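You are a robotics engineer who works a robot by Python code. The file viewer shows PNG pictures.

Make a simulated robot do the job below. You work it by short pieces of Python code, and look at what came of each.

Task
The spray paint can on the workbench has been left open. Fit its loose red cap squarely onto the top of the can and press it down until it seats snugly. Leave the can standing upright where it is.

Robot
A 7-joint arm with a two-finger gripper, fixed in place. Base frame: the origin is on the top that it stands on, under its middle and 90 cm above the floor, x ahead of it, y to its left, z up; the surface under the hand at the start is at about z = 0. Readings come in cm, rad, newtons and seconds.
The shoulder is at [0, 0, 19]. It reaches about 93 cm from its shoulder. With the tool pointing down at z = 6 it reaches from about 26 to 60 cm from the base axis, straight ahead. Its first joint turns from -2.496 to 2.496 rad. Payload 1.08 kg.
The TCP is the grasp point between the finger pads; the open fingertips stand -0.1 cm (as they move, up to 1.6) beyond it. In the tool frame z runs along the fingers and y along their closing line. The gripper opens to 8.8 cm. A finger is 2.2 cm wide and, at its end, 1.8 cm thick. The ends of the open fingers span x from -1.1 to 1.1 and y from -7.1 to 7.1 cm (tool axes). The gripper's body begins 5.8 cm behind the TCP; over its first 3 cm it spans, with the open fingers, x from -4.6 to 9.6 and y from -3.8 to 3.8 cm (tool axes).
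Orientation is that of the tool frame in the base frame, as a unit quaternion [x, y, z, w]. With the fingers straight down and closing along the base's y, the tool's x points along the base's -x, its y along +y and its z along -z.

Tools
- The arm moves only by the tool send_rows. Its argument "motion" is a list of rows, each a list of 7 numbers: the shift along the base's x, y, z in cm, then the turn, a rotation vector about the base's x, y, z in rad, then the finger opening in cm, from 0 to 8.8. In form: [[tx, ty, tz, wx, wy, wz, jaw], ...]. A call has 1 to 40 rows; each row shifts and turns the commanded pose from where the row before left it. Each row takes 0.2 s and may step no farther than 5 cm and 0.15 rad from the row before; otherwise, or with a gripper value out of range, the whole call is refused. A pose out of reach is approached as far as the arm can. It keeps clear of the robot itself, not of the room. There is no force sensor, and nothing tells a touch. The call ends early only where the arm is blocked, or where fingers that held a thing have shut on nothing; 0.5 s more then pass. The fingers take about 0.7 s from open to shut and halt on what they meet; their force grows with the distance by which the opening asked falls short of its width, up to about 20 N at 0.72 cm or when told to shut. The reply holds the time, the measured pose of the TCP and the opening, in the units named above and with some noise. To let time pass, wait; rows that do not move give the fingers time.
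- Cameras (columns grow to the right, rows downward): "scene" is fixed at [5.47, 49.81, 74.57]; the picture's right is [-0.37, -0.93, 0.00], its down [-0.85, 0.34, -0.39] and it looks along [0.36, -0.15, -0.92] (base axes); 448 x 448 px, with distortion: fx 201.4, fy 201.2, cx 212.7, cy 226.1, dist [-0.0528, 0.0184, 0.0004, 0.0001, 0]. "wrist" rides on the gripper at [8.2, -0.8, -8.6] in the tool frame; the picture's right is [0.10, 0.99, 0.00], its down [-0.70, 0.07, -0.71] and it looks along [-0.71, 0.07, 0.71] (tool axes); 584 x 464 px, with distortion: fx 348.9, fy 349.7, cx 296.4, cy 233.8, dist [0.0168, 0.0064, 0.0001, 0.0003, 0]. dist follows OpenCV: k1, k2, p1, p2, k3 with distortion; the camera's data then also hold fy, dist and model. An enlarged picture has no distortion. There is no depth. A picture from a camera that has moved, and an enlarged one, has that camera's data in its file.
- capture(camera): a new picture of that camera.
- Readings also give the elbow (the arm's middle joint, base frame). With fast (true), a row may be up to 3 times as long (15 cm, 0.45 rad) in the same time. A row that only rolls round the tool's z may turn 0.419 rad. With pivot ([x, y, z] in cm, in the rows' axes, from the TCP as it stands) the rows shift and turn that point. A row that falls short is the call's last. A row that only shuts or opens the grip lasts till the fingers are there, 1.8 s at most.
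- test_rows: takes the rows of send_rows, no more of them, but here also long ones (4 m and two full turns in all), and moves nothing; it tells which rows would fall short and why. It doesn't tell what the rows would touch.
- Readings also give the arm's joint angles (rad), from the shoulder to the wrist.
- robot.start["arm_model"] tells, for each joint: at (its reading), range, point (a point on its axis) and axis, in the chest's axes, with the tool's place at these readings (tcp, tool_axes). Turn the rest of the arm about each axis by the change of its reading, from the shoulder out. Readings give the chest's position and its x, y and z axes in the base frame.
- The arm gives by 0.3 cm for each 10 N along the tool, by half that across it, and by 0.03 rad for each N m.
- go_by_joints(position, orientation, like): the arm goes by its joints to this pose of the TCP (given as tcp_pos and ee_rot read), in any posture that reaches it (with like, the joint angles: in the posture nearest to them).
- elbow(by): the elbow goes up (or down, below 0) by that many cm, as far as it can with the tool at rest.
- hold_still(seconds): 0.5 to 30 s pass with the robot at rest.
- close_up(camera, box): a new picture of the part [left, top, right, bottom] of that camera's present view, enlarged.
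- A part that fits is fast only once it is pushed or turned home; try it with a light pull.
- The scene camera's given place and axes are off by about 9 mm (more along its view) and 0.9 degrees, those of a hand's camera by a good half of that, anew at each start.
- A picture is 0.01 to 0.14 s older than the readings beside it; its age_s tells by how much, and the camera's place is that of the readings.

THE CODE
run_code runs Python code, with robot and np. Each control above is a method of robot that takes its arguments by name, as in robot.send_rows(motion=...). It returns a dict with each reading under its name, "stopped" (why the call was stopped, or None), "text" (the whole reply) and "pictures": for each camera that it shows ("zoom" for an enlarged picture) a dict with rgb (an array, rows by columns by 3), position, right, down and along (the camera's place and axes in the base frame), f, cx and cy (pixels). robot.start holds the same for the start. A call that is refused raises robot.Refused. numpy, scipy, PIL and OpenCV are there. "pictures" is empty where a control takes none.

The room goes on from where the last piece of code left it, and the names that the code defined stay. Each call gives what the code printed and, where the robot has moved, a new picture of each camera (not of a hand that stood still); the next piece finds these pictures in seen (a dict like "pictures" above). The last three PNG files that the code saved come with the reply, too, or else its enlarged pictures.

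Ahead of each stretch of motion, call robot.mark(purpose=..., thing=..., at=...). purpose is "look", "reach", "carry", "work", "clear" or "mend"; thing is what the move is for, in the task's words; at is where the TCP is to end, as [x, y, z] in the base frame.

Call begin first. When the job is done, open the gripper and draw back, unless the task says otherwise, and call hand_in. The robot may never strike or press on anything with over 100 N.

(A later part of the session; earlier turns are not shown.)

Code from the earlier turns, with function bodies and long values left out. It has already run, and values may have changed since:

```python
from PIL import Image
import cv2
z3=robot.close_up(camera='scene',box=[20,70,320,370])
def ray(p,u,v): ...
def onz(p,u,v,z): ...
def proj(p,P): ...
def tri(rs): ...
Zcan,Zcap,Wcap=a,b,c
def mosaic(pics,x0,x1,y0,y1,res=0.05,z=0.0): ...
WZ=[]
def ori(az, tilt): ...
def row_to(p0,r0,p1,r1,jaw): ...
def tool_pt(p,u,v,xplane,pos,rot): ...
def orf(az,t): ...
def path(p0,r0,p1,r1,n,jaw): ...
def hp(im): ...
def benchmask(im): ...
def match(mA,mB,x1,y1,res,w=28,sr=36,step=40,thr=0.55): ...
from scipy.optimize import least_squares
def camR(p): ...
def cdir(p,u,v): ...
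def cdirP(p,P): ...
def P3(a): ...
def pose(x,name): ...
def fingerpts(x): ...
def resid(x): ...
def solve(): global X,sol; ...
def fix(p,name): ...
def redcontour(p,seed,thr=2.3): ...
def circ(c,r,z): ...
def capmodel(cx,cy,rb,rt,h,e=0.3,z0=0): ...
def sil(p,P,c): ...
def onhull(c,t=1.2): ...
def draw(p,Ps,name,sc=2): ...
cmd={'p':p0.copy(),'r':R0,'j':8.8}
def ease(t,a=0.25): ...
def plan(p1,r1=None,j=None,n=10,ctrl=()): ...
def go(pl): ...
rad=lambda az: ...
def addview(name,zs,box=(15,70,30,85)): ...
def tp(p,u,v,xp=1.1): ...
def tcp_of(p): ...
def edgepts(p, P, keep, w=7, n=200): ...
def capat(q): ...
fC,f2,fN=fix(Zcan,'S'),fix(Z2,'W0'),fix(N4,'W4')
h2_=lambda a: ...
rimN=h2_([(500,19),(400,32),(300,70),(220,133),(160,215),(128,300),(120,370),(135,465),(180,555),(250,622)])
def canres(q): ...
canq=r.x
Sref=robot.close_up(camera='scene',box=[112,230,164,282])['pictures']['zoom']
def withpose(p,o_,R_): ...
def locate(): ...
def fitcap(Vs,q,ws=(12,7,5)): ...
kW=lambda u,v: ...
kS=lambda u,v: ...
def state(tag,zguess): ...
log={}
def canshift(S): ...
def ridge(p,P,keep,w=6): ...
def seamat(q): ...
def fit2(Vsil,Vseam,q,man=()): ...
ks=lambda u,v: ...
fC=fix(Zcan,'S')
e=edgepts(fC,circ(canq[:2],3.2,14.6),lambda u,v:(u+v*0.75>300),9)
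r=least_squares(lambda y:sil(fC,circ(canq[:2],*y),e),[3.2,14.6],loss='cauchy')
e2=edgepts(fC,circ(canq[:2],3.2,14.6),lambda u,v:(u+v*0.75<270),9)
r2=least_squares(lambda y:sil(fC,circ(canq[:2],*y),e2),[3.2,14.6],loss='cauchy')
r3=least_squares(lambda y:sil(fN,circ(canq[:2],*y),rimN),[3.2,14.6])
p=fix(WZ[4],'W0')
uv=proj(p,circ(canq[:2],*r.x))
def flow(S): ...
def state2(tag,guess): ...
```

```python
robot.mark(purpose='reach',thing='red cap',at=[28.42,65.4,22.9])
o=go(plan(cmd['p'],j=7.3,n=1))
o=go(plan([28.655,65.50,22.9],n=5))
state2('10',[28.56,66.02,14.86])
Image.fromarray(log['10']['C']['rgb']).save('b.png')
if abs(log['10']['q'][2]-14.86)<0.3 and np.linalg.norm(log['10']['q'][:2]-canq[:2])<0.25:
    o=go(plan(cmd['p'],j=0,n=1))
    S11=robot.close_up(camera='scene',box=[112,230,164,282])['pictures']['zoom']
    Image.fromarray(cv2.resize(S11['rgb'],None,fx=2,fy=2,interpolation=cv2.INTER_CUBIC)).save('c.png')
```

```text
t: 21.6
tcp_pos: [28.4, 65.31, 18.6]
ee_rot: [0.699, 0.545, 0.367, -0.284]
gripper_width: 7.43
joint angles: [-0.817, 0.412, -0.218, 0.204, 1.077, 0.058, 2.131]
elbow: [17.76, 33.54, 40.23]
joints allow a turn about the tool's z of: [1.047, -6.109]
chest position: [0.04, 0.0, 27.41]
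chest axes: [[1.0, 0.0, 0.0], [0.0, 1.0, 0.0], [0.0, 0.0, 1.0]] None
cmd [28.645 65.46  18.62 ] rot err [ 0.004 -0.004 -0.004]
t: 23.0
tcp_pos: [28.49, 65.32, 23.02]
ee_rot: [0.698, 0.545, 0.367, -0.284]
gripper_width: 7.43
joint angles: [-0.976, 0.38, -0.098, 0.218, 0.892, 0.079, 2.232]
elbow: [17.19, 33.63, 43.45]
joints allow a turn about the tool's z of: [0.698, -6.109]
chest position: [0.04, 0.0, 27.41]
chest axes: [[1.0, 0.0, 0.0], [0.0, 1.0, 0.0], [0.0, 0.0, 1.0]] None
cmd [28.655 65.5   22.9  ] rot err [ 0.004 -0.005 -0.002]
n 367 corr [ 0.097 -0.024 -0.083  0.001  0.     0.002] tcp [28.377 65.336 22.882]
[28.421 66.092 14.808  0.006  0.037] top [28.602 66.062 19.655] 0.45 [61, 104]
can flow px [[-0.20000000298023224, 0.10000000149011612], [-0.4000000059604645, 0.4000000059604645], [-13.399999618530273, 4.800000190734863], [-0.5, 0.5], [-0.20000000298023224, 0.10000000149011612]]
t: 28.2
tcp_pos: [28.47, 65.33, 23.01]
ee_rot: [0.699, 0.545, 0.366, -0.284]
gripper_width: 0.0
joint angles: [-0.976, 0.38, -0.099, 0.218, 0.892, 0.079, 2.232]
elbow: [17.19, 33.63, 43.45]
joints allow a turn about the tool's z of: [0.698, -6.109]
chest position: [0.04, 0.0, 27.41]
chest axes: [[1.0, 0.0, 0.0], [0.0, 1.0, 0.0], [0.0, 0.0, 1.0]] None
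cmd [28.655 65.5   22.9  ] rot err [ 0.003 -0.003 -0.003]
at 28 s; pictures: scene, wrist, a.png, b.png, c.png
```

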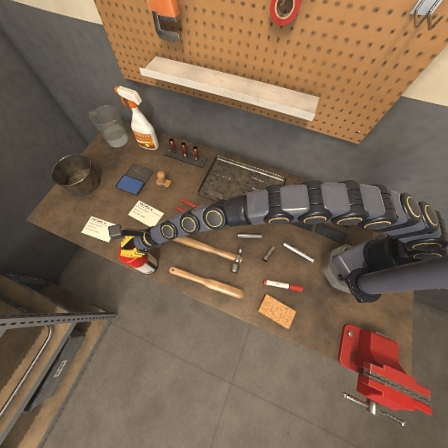

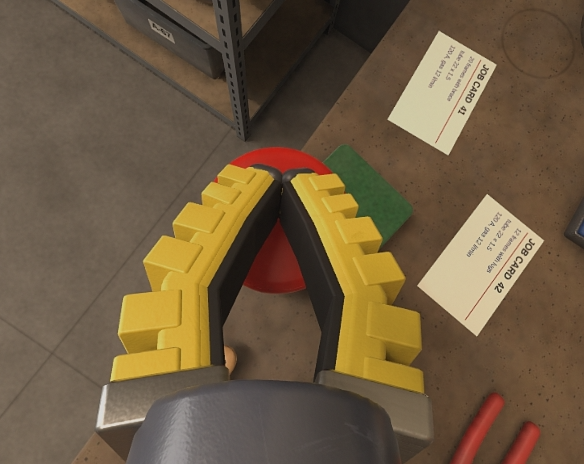

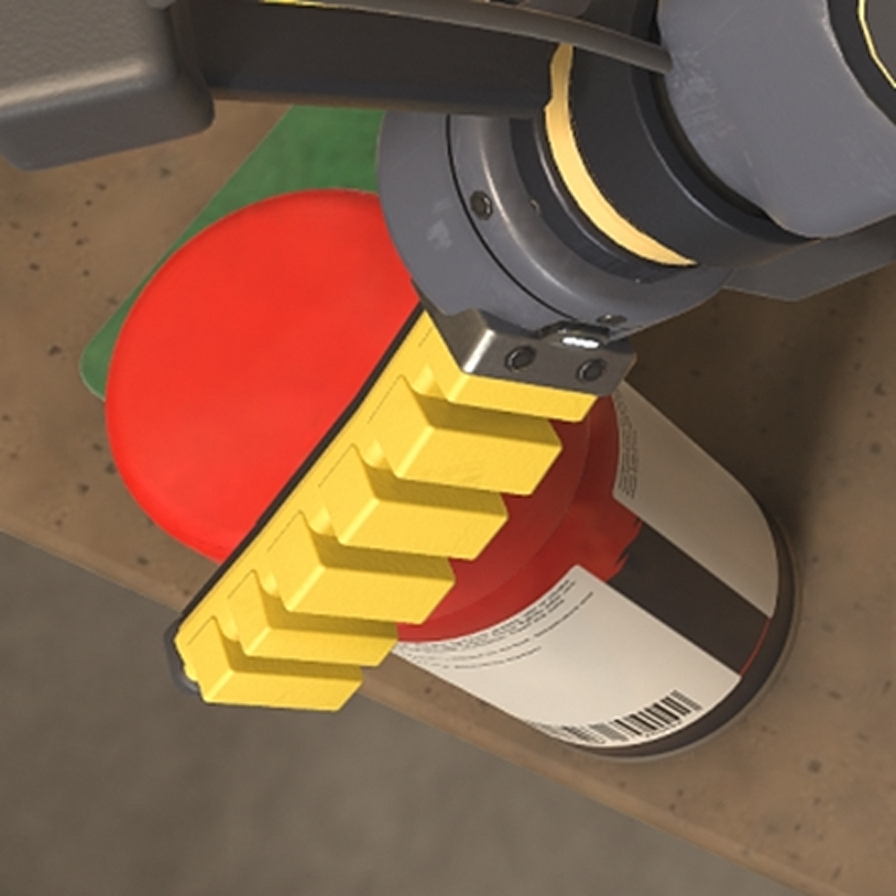

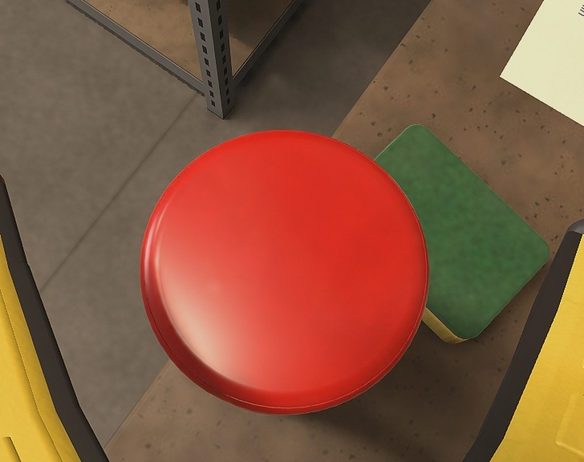

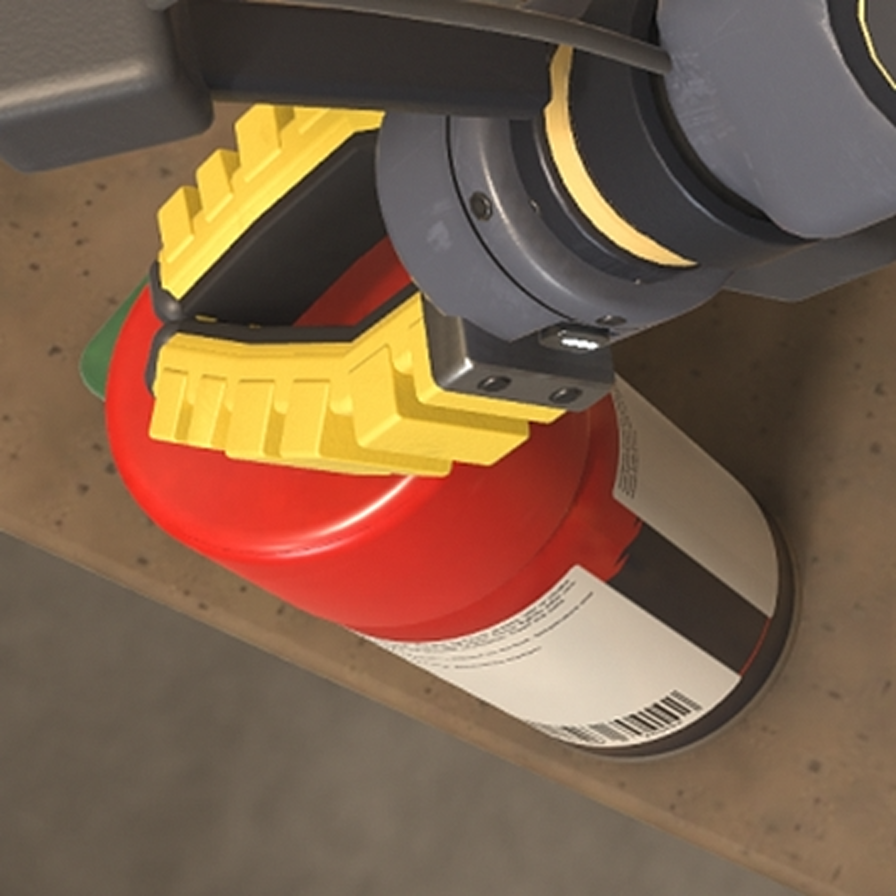

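```python
W11=seen['wrist']
for uv in [(255,165),(270,166),(280,178),(292,170),(308,169)]: print(uv,tp(W11,*uv,1.1),tp(W11,*uv,0.8))
T11=robot.close_up(camera='wrist',box=[220,135,340,230])['pictures']['zoom']
fS11=fix(S11,'S')
botE=h2_([(400,626),(440,616),(480,597),(520,568),(555,530),(576,490),(586,450)])
p=withpose(log['10']['C'],*log['10']['po'])
q10=fit2([(p,lambda u,v:True),(fix(log['10']['S'],'S'),lambda u,v:(u<185 and v<150) or (u<110 and v<280)),(fS11,lambda u,v:u<170 and v>200)],[(p,ks)],np.array([28.56,66.05,14.85,0,0]),[(fS11,botE)])
draw(fS11,[capat(q10)[:120],circ(canq[:2],3.105,14.43)],'a.png');Image.fromarray(T11['rgb']).save('b.png')
```

```text
(255, 165) [ 1.1   -0.948  1.349] [ 0.8   -0.976  1.776]
(270, 166) [ 1.1   -0.443  1.371] [ 0.8   -0.449  1.799]
(280, 178) [ 1.1   -0.083  0.753] [ 0.8   -0.074  1.155]
(292, 170) [1.1   0.307 1.256] [0.8   0.334 1.68 ]
(308, 169) [1.1   0.857 1.398] [0.8   0.907 1.827]
[28.529 66.06  14.848  0.003  0.006] top [28.561 66.046 19.698] 0.51 [189, 83, 49, 105]
at 28 s; pictures: a.png, b.png
```

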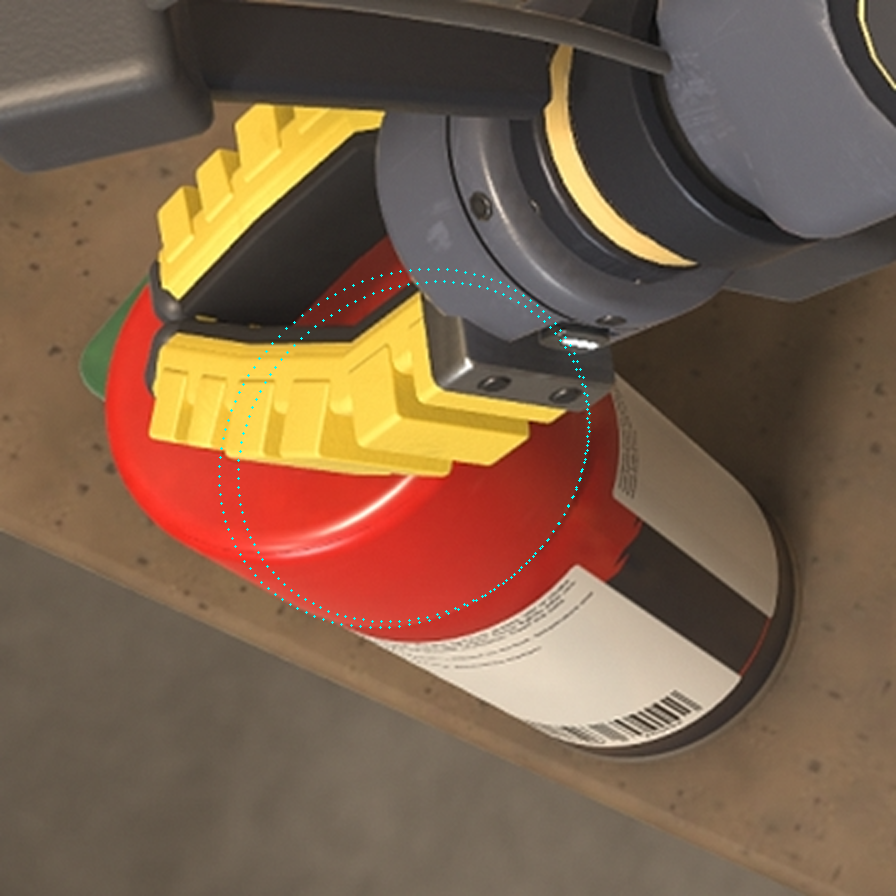

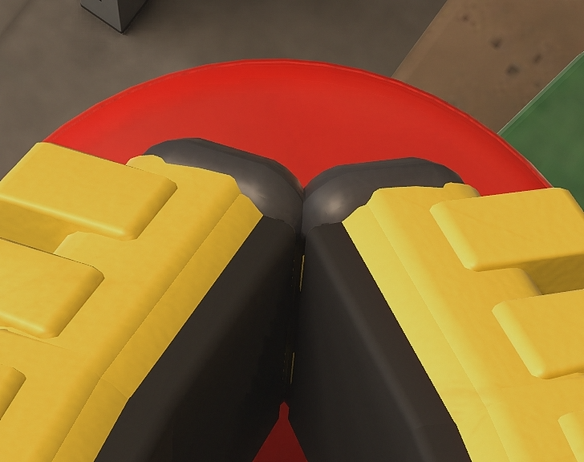

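```python
def state3(tag,zg):
    po=locate();C=robot.close_up(camera='wrist',box=[130,80,430,318])['pictures']['zoom']
    S=robot.close_up(camera='scene',box=[112,230,164,282])['pictures']['zoom'];flow(S)
    f=fix(S,'S');z=zg
    for w in (8,4):
        e=edgepts(f,capat(np.r_[q10[:2],z,q10[3:]]),lambda u,v:(u<170 and v>200) or (u<85 and v>130),w)
        r=least_squares(lambda y:sil(f,capat(np.r_[q10[:2],y,q10[3:]]),e),[z],loss='soft_l1');z=r.x[0]
    print('cap bottom z (scene, same axis)',round(z,3),np.median(np.abs(r.fun)).round(2))
    Image.fromarray(cv2.resize(S['rgb'],None,fx=2,fy=2,interpolation=cv2.INTER_CUBIC)).save('a.png')
    log[tag]=dict(po=po,C=C,S=S,cmd=cmd['p'].copy())
state3('11',14.85)
robot.mark(purpose='work',thing='red cap',at=[28.42,65.48,21.3])
dz=np.array([-0.3,-0.45,-0.35,-0.3,-0.3,-0.3,-0.22,-0.13]);zz=22.9+np.cumsum(dz)
xs=np.interp(-zz,[-22.9,-21.8,-20.55],[28.655,28.69,28.54]);ys=np.interp(-zz,[-22.9,-21.8,-20.55],[65.50,65.62,65.47])
P=np.vstack([cmd['p'],np.c_[xs,ys,zz]])
o=go(([[*map(float,d),0,0,0,0] for d in np.diff(P,axis=0)],dict(p=P[-1])))
state3('12',14.6)
```

```text
n 420 corr [ 0.093 -0.021 -0.095  0.001  0.     0.002] tcp [28.352 65.337 22.86 ]
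can flow px [[-0.20000000298023224, 0.10000000149011612], [-0.20000000298023224, 0.20000000298023224], [-0.20000000298023224, 0.10000000149011612], [-0.10000000149011612, 0.10000000149011612], [-0.20000000298023224, 0.10000000149011612]]
cap bottom z (scene, same axis) 14.821 0.3
t: 30.2
tcp_pos: [28.48, 65.39, 21.43]
ee_rot: [0.696, 0.545, 0.369, -0.287]
gripper_width: 0.0
joint angles: [-0.895, 0.391, -0.159, 0.215, 1.035, 0.068, 2.14]
elbow: [17.77, 33.66, 42.07]
joints allow a turn about the tool's z of: [1.047, -6.109]
chest position: [0.04, -0.01, 27.41]
chest axes: [[1.0, 0.0, 0.0001], [0.0, 1.0, 0.0003], [-0.0001, -0.0003, 1.0]] None
cmd [28.54 65.47 20.55] rot err [ 0.012 -0.006  0.001]
n 359 corr [ 0.057 -0.107  0.076  0.001 -0.001  0.002] tcp [28.381 65.392 21.404]
can flow px [[-0.10000000149011612, -0.10000000149011612], [0.30000001192092896, -0.30000001192092896], [0.10000000149011612, -0.20000000298023224], [0.20000000298023224, -0.20000000298023224], [-0.0, -0.0]]
cap bottom z (scene, same axis) 14.766 0.48
at 30 s; pictures: scene, wrist, a.png
```

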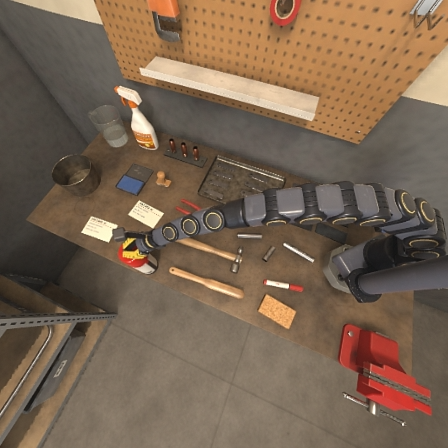

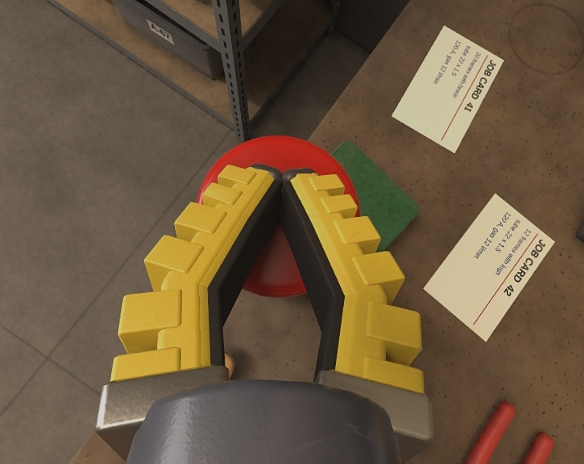

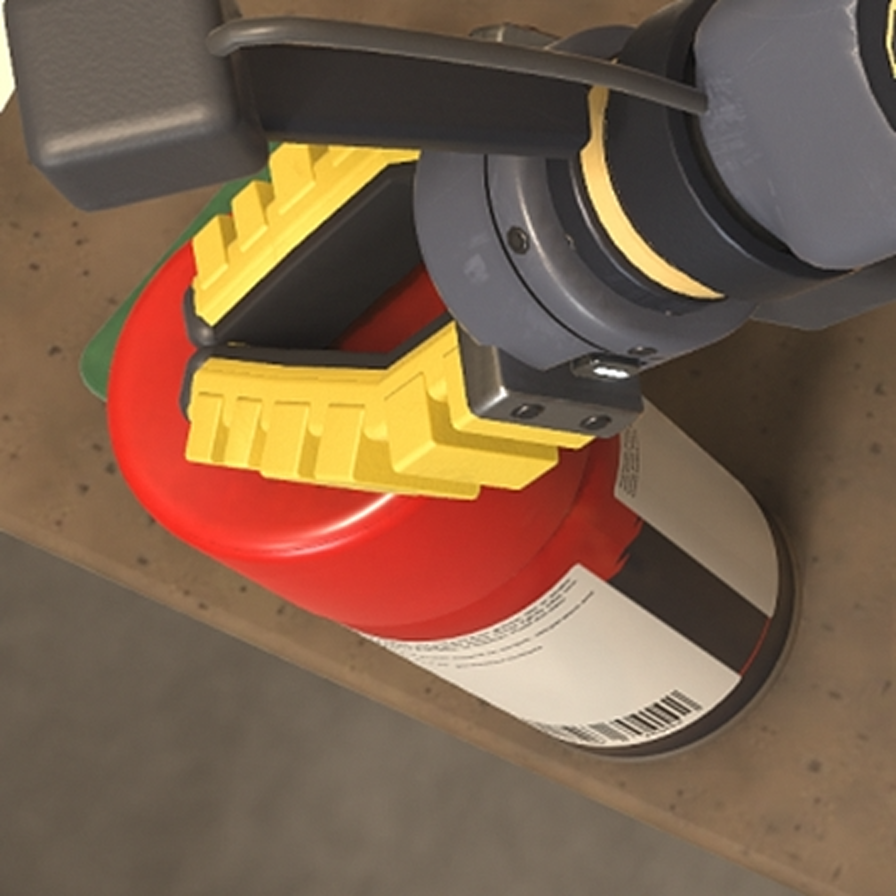

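```python
robot.mark(purpose='work',thing='red cap',at=[28.4,65.4,21.0])
o=go(plan(cmd['p']+[-0.06,-0.06,-0.65],n=4))
state3('13',14.6)
```

```text
t: 31.1
tcp_pos: [28.48, 65.44, 21.4]
ee_rot: [0.696, 0.543, 0.371, -0.286]
gripper_width: 0.0
joint angles: [-0.876, 0.393, -0.175, 0.213, 1.059, 0.066, 2.128]
elbow: [17.08, 33.68, 42.15]
joints allow a turn about the tool's z of: [1.047, -6.109]
chest position: [0.04, -0.01, 27.41]
chest axes: [[1.0, 0.0, 0.0002], [0.0, 1.0, 0.0004], [-0.0002, -0.0004, 1.0]] None
cmd [28.48 65.41 19.9 ] rot err [ 0.014 -0.009 -0.004]
n 371 corr [-0.084 -0.093 -0.01   0.001 -0.002  0.002] tcp [28.363 65.449 21.365]
can flow px [[0.10000000149011612, 0.0], [0.10000000149011612, -0.10000000149011612], [0.10000000149011612, -0.0], [0.0, 0.10000000149011612], [0.10000000149011612, 0.10000000149011612]]
cap bottom z (scene, same axis) 14.792 0.25
at 31 s; pictures: scene, wrist, a.png
```

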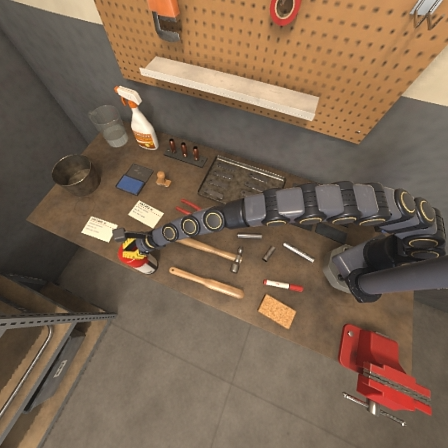

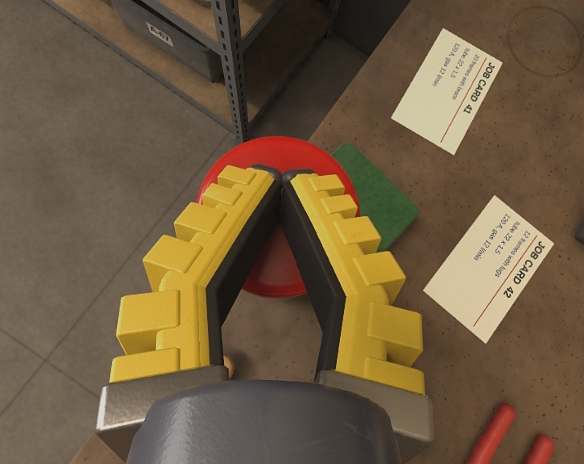

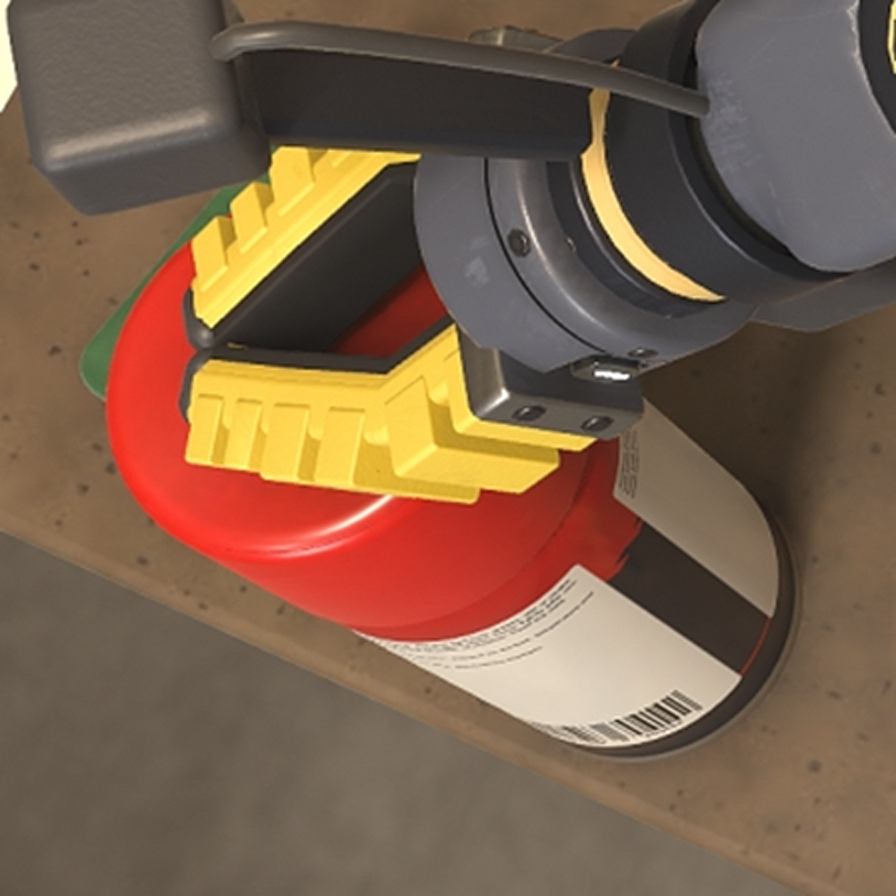

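```python
robot.mark(purpose='work',thing='red cap',at=[28.4,65.4,21.0])
o=go(plan(cmd['p']+[-0.07,-0.14,-0.9],n=5))
state3('14',14.6)
```

```text
t: 32.3
tcp_pos: [28.5, 65.51, 21.36]
ee_rot: [0.693, 0.541, 0.379, -0.29]
gripper_width: 0.0
joint angles: [-0.81, 0.394, -0.227, 0.209, 1.126, 0.059, 2.108]
elbow: [17.33, 33.6, 41.6]
joints allow a turn about the tool's z of: [1.222, -6.283]
chest position: [0.03, -0.02, 27.41]
chest axes: [[1.0, 0.0, 0.0004], [0.0, 1.0, 0.0008], [-0.0004, -0.0008, 1.0]] None
cmd [28.41 65.27 19.  ] rot err [ 0.032 -0.016 -0.005]
n 393 corr [-0.032 -0.046 -0.088 -0.001 -0.001  0.001] tcp [28.389 65.462 21.324]
can flow px [[0.10000000149011612, -0.10000000149011612], [0.20000000298023224, -0.30000001192092896], [0.10000000149011612, -0.20000000298023224], [0.0, -0.20000000298023224], [0.20000000298023224, -0.0]]
cap bottom z (scene, same axis) 14.787 0.26
at 32 s; pictures: scene, wrist, a.png
```

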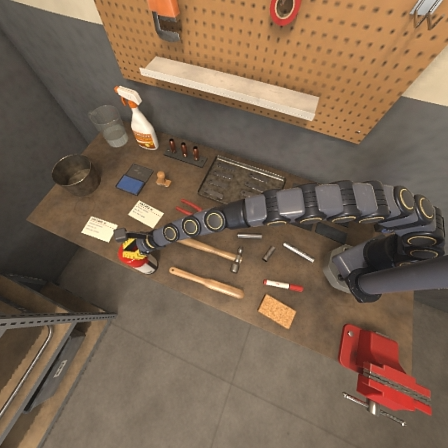

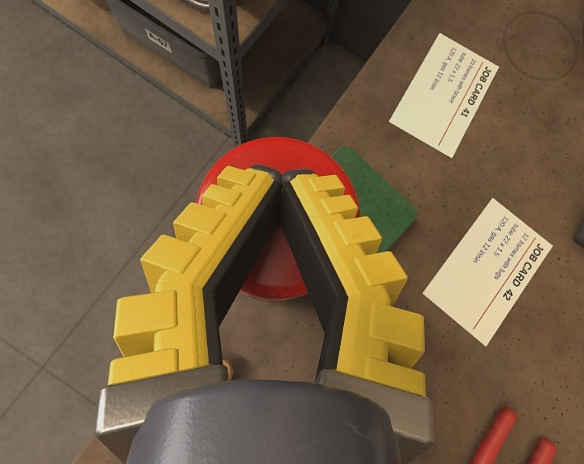

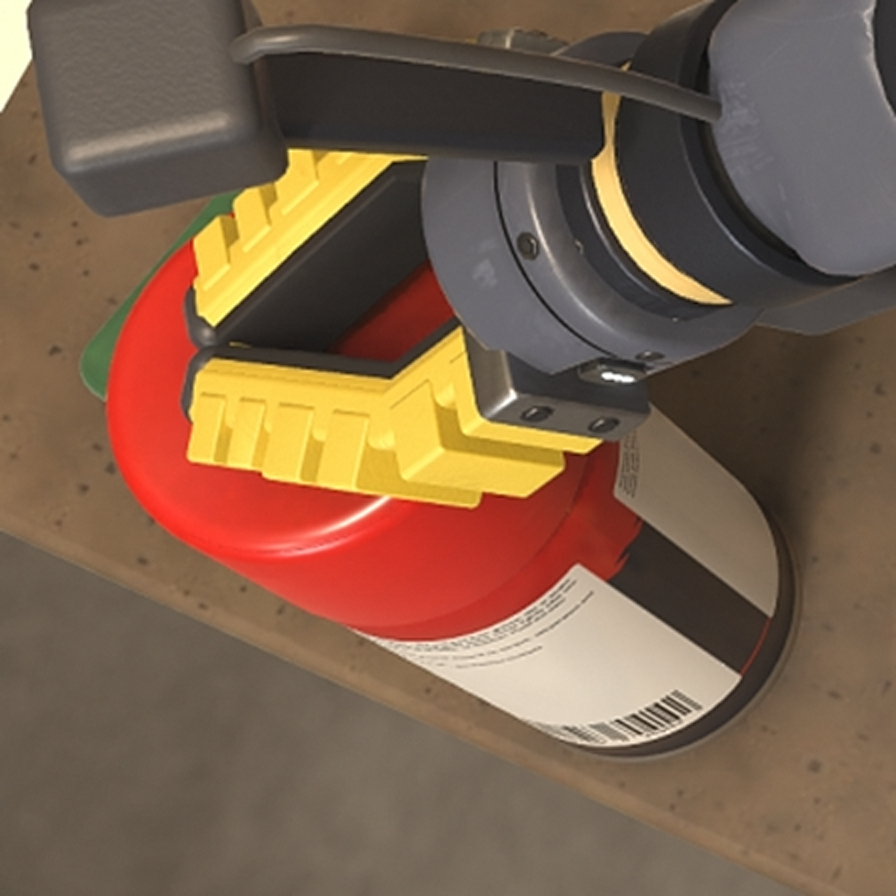

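```python
W14=seen['wrist']
robot.mark(purpose='reach',thing='red cap',at=[28.45,65.5,19.1])
P=np.array([cmd['p'],[28.44,65.33,19.4],[28.51,65.43,20.2],[28.60,65.53,21.1],[28.66,65.58,21.9],[28.67,65.6,22.4]])
o=go(([[*map(float,d),0,0,0,0] for d in np.diff(P,axis=0)],dict(p=P[-1])))
state3('15',14.7)
Image.fromarray(cv2.resize(np.hstack([log['11']['S']['rgb'][130:340,40:330],log['15']['S']['rgb'][130:340,40:330]]),None,fx=2.5,fy=2.5,interpolation=cv2.INTER_CUBIC)).save('b.png')
```

```text
t: 33.7
tcp_pos: [28.48, 65.5, 22.47]
ee_rot: [0.698, 0.548, 0.364, -0.283]
gripper_width: 0.0
joint angles: [-0.99, 0.386, -0.086, 0.216, 0.885, 0.082, 2.218]
elbow: [17.3, 33.56, 43.36]
joints allow a turn about the tool's z of: [0.698, -6.109]
chest position: [0.04, 0.0, 27.41]
chest axes: [[1.0, 0.0, 0.0], [0.0, 1.0, 0.0], [0.0, 0.0, 1.0]] None
cmd [28.67 65.6  22.4 ] rot err [-0.002 -0.003  0.003]
n 383 corr [-0.137 -0.116  0.028 -0.    -0.002  0.   ] tcp [28.463 65.379 22.461]
can flow px [[0.20000000298023224, -0.10000000149011612], [0.20000000298023224, -0.10000000149011612], [0.10000000149011612, -0.0], [0.0, -0.0], [0.20000000298023224, -0.10000000149011612]]
cap bottom z (scene, same axis) 14.81 0.26
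at 34 s; pictures: scene, wrist, a.png, b.png
```

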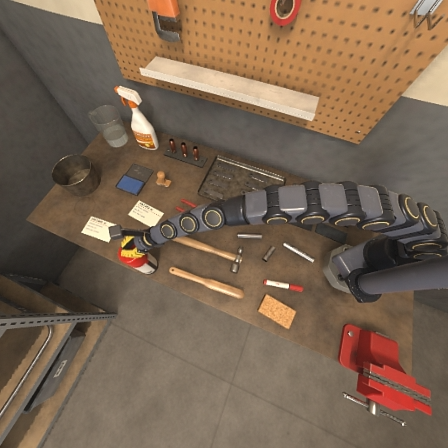

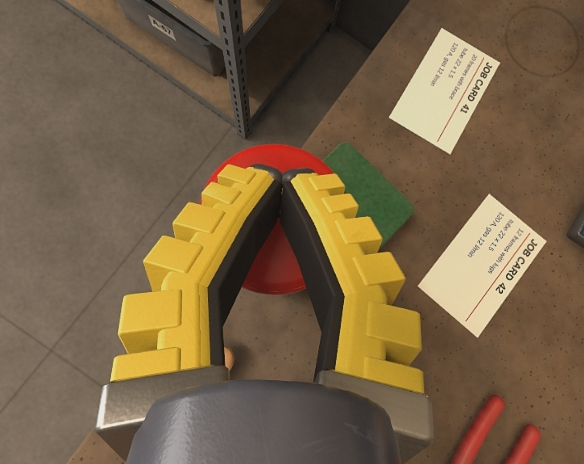

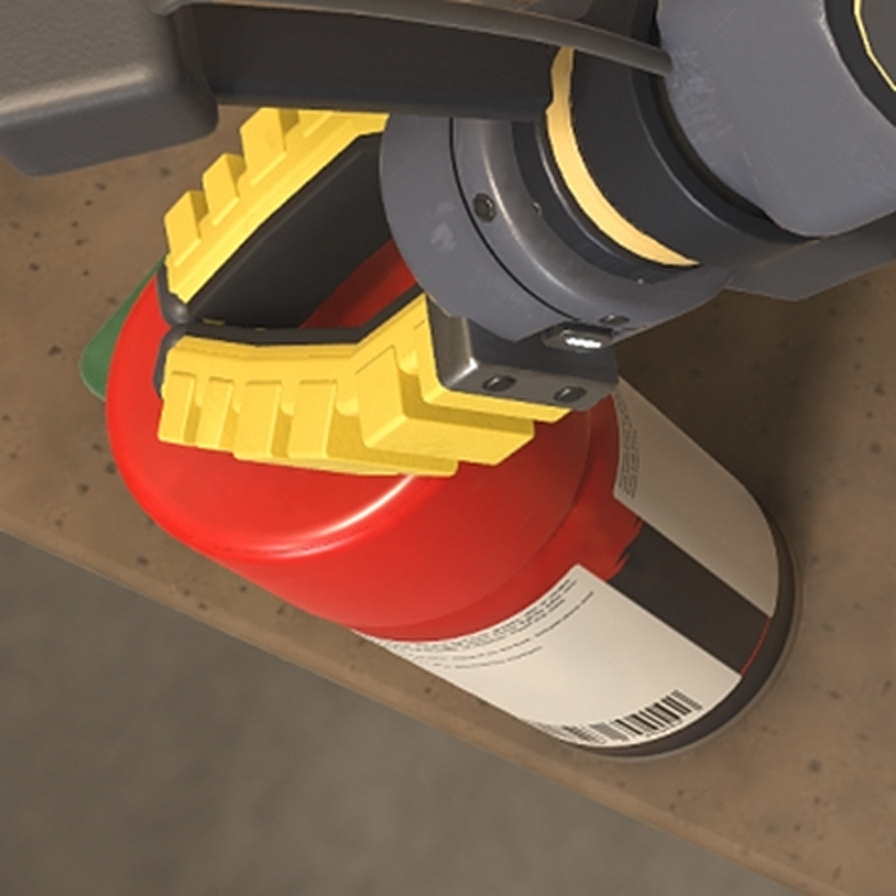

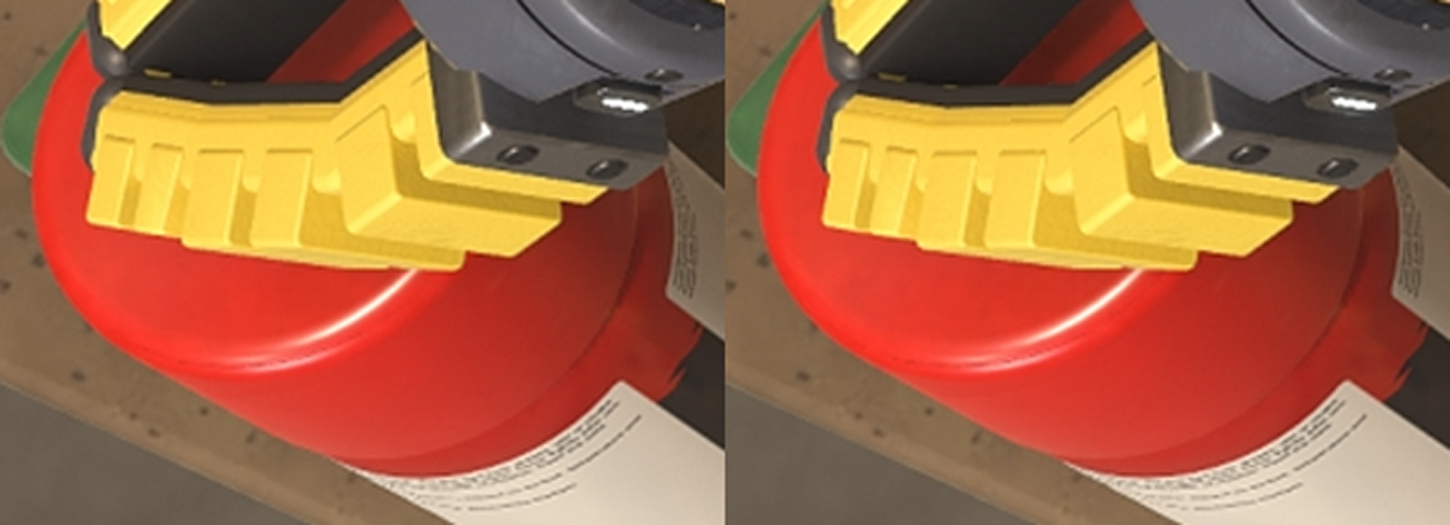

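```python
robot.mark(purpose='reach',thing='red cap',at=[28.45,65.58,19.05])
o=go(plan(cmd['p'],j=7.3,n=1))
o=go(plan([28.68,65.74,19.05],n=5))
o=go(plan(cmd['p'],j=0,n=1))
Sg=robot.close_up(camera='scene',box=[112,230,164,282])['pictures']['zoom'];flow(Sg)
robot.mark(purpose='work',thing='red cap',at=[28.45,65.58,19.6])
o=go(plan(cmd['p']+[0,0,0.65],n=4))
state2('16',[28.56,66.05,15.3])
Image.fromarray(cv2.resize(Sg['rgb'],None,fx=2,fy=2,interpolation=cv2.INTER_CUBIC)).save('b.png')
```

```text
t: 34.7
tcp_pos: [28.48, 65.5, 22.46]
ee_rot: [0.698, 0.548, 0.364, -0.283]
gripper_width: 7.42
joint angles: [-0.99, 0.386, -0.086, 0.216, 0.885, 0.082, 2.218]
elbow: [17.3, 33.56, 43.36]
joints allow a turn about the tool's z of: [0.698, -6.109]
chest position: [0.04, 0.0, 27.41]
chest axes: [[1.0, 0.0, 0.0], [0.0, 1.0, 0.0], [0.0, 0.0, 1.0]] None
cmd [28.67 65.6  22.4 ] rot err [-0.002 -0.003  0.003]
t: 36.0
tcp_pos: [28.33, 65.63, 19.02]
ee_rot: [0.698, 0.549, 0.362, -0.284]
gripper_width: 7.42
joint angles: [-0.906, 0.41, -0.152, 0.209, 1.044, 0.065, 2.108]
elbow: [17.53, 34.08, 40.59]
joints allow a turn about the tool's z of: [1.047, -6.109]
chest position: [0.04, 0.0, 27.41]
chest axes: [[1.0, 0.0, 0.0], [0.0, 1.0, 0.0], [0.0, 0.0, 1.0]] None
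cmd [28.68 65.74 19.05] rot err [-0.004 -0.     0.006]
t: 37.0
tcp_pos: [28.41, 65.5, 19.14]
ee_rot: [0.699, 0.547, 0.363, -0.284]
gripper_width: 5.97
joint angles: [-0.904, 0.41, -0.154, 0.208, 1.047, 0.065, 2.107]
elbow: [17.77, 34.24, 40.5]
joints allow a turn about the tool's z of: [1.047, -6.109]
chest position: [0.04, 0.0, 27.41]
chest axes: [[1.0, 0.0, 0.0], [0.0, 1.0, 0.0], [0.0, 0.0, 1.0]] None
cmd [28.68 65.74 19.05] rot err [-0.002  0.     0.002]
can flow px [[-0.10000000149011612, 0.5], [-0.6000000238418579, 1.5], [-20.5, 7.5], [-0.699999988079071, 1.5], [-0.20000000298023224, 0.4000000059604645]]
t: 38.3
tcp_pos: [28.52, 65.68, 19.83]
ee_rot: [0.699, 0.547, 0.362, -0.283]
gripper_width: 5.97
joint angles: [-0.948, 0.407, -0.12, 0.209, 0.998, 0.068, 2.129]
elbow: [17.35, 34.12, 40.92]
joints allow a turn about the tool's z of: [1.047, -6.109]
chest position: [0.04, 0.0, 27.41]
chest axes: [[1.0, 0.0, 0.0], [0.0, 1.0, -0.0001], [0.0, 0.0001, 1.0]] None
cmd [28.68 65.74 19.7 ] rot err [-0.004  0.001  0.001]
n 231 corr [ 0.019 -0.191 -0.02   0.002 -0.001  0.002] tcp [28.36  65.648 19.656]
[28.495 66.137 15.413 -0.016  0.   ] top [28.497 66.216 20.263] 0.17 [84, 78]
can flow px [[-7.099999904632568, -1.7000000476837158], [-8.399999618530273, -1.0], [-26.700000762939453, 14.399999618530273], [-8.100000381469727, -1.399999976158142], [-7.400000095367432, -1.7000000476837158]]
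at 38 s; pictures: scene, wrist, a.png, b.png
```

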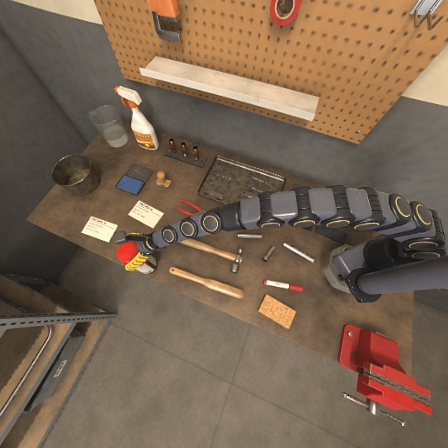

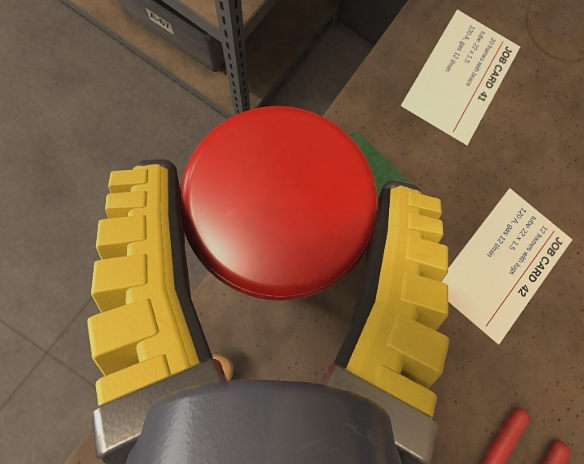

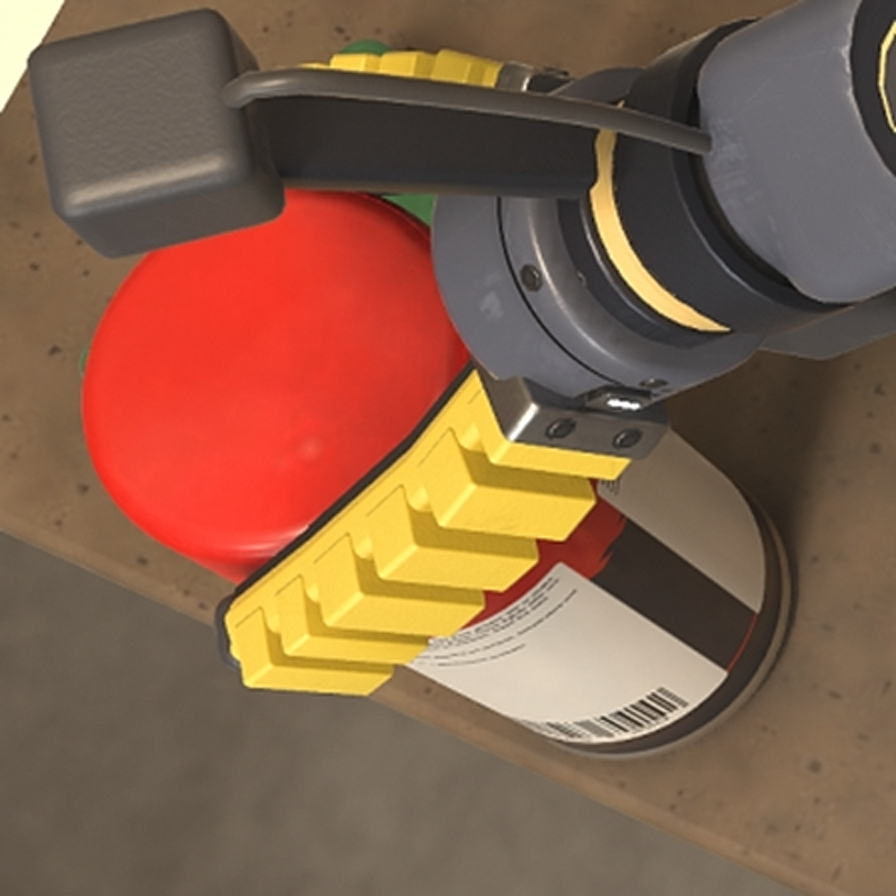

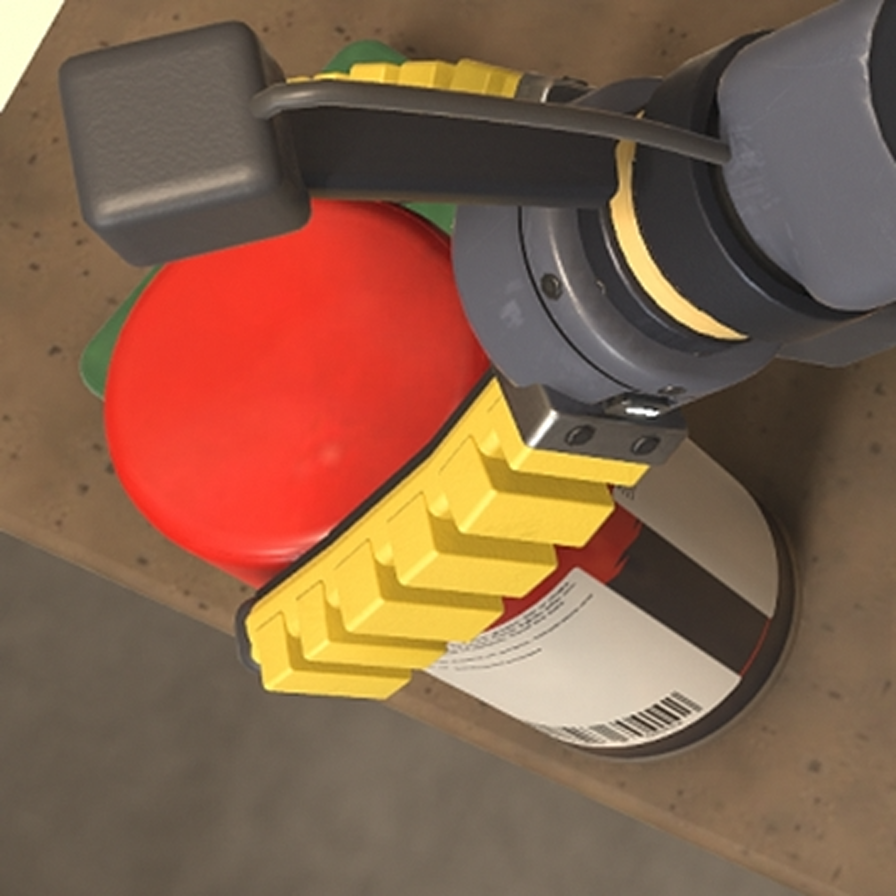

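```python
robot.mark(purpose='work',thing='red cap',at=[28.45,65.55,19.05])
o=go(plan([28.72,65.68,18.9],n=4))
end=cmd['p']-8*rad(70)+[0,0,9]
robot.mark(purpose='clear',thing='red cap',at=[float(a) for a in end])
o=go(plan(cmd['p'],j=8.8,n=1))
o=go(plan(end,n=7))
S=robot.close_up(camera='scene',box=[112,230,164,282])['pictures']['zoom'];flow(S)
po=locate();Wf=robot.close_up(camera='wrist',box=[170,10,410,200])['pictures']['zoom']
p=withpose(Wf,*po);vc=proj(p,[[28.56,66.05,19.7]])[0]
qf=fit2([(p,lambda u,v:v<vc[1]+20),(fix(S,'S'),lambda u,v:u+v<420)],[(p,lambda u,v:v>vc[1]-30)],np.array([28.56,66.07,14.83,0,0]))
Image.fromarray(cv2.resize(S['rgb'],None,fx=2,fy=2,interpolation=cv2.INTER_CUBIC)).save('a.png')
Image.fromarray(cv2.resize(Wf['rgb'],None,fx=1.6,fy=1.6,interpolation=cv2.INTER_CUBIC)).save('b.png')
Sall=robot.close_up(camera='scene',box=[20,70,320,370])['pictures']['zoom']
Image.fromarray(np.hstack([z3['pictures']['zoom']['rgb'],Sall['rgb']])).save('c.png')
```

```text
t: 39.3
tcp_pos: [28.44, 65.52, 19.17]
ee_rot: [0.699, 0.546, 0.364, -0.285]
gripper_width: 5.97
joint angles: [-0.897, 0.41, -0.155, 0.208, 1.061, 0.065, 2.098]
elbow: [17.93, 34.13, 40.37]
joints allow a turn about the tool's z of: [1.047, -6.109]
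chest position: [0.04, 0.0, 27.41]
chest axes: [[1.0, 0.0, 0.0], [0.0, 1.0, 0.0], [0.0, 0.0, 1.0]] None
cmd [28.72 65.68 18.9 ] rot err [0.001 0.001 0.   ]
t: 39.9
tcp_pos: [28.6, 65.51, 19.07]
ee_rot: [0.699, 0.547, 0.363, -0.285]
gripper_width: 8.82
joint angles: [-0.892, 0.41, -0.161, 0.208, 1.066, 0.065, 2.094]
elbow: [17.89, 33.96, 40.8]
joints allow a turn about the tool's z of: [1.047, -6.109]
chest position: [0.04, 0.0, 27.41]
chest axes: [[1.0, 0.0, 0.0], [0.0, 1.0, 0.0], [0.0, 0.0, 1.0]] None
cmd [28.72 65.68 18.9 ] rot err [-0.001  0.001  0.002]
t: 41.9
tcp_pos: [25.7, 57.98, 28.03]
ee_rot: [0.699, 0.547, 0.363, -0.285]
gripper_width: 8.82
joint angles: [-0.379, 0.209, -0.593, 0.267, 1.878, 0.152, 1.984]
elbow: [11.15, 27.64, 47.63]
joints allow a turn about the tool's z of: [1.745, -5.061]
chest position: [0.04, 0.0, 27.41]
chest axes: [[1.0, 0.0, 0.0], [0.0, 1.0, 0.0], [0.0, 0.0, 1.0]] None
cmd [25.984 58.162 27.9  ] rot err [-0.001  0.001  0.002]
can flow px [[0.4000000059604645, -1.600000023841858], [0.5, -1.7999999523162842], [0.4000000059604645, -1.7000000476837158], [0.10000000149011612, -1.399999976158142], [0.4000000059604645, -1.7000000476837158]]
n 558 corr [ 0.024  0.028 -0.065  0.002 -0.     0.002] tcp [25.711 57.856 27.958]
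[28.557 65.968 14.851 -0.016  0.016] top [28.634 66.046 19.7  ] 0.42 [94, 118, 60]
at 42 s; pictures: scene, wrist, a.png, b.png, c.png
```

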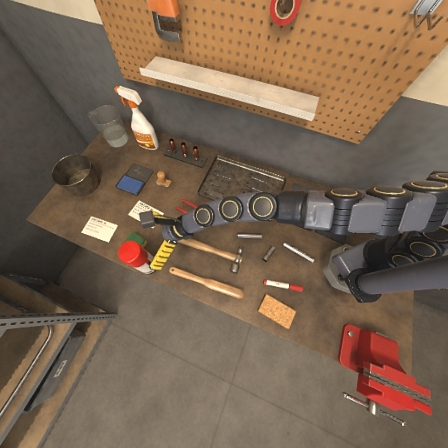

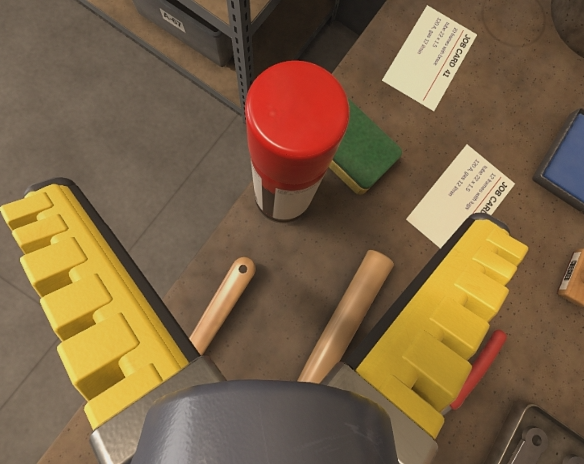

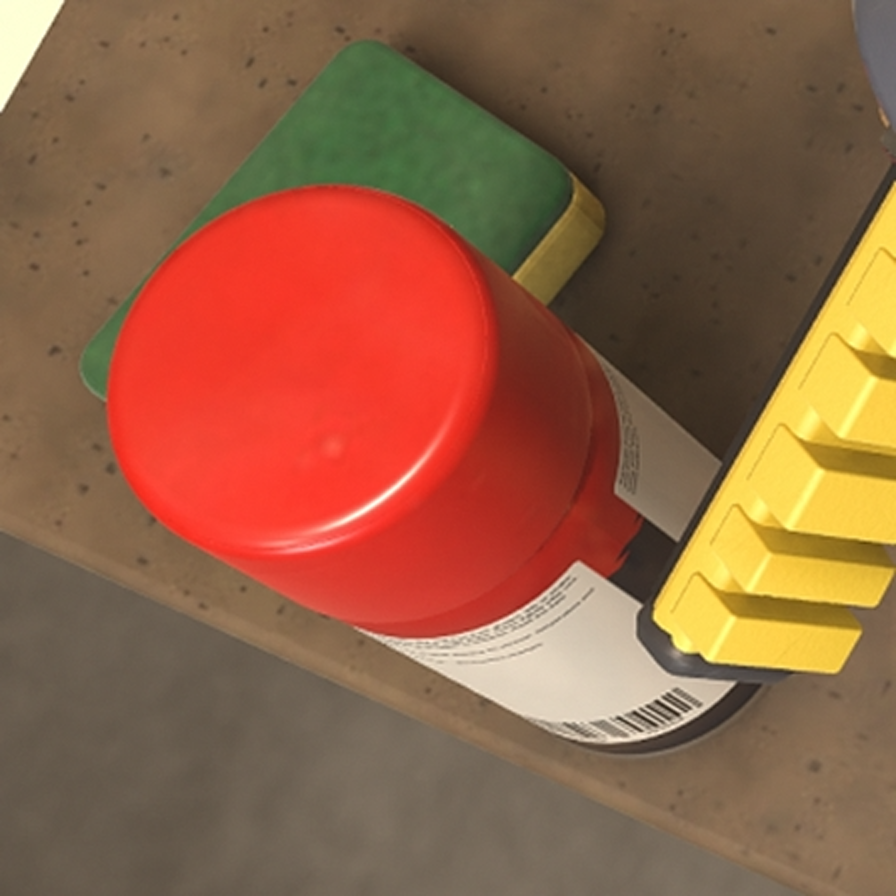

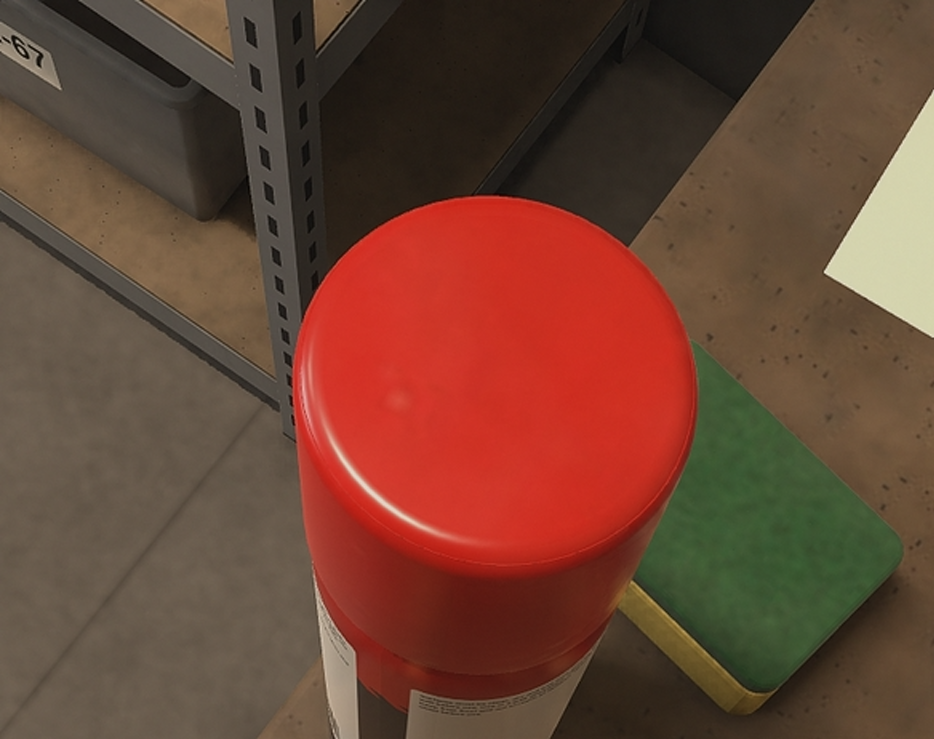

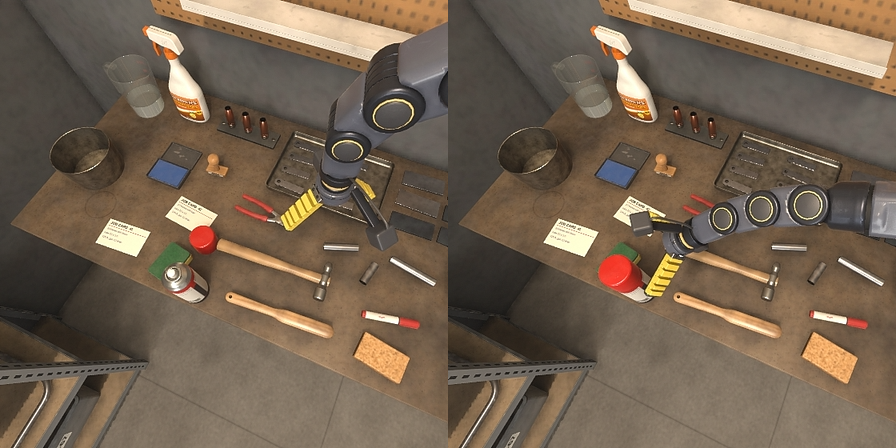

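Request:
hand_in()

```text
Handed in.
```

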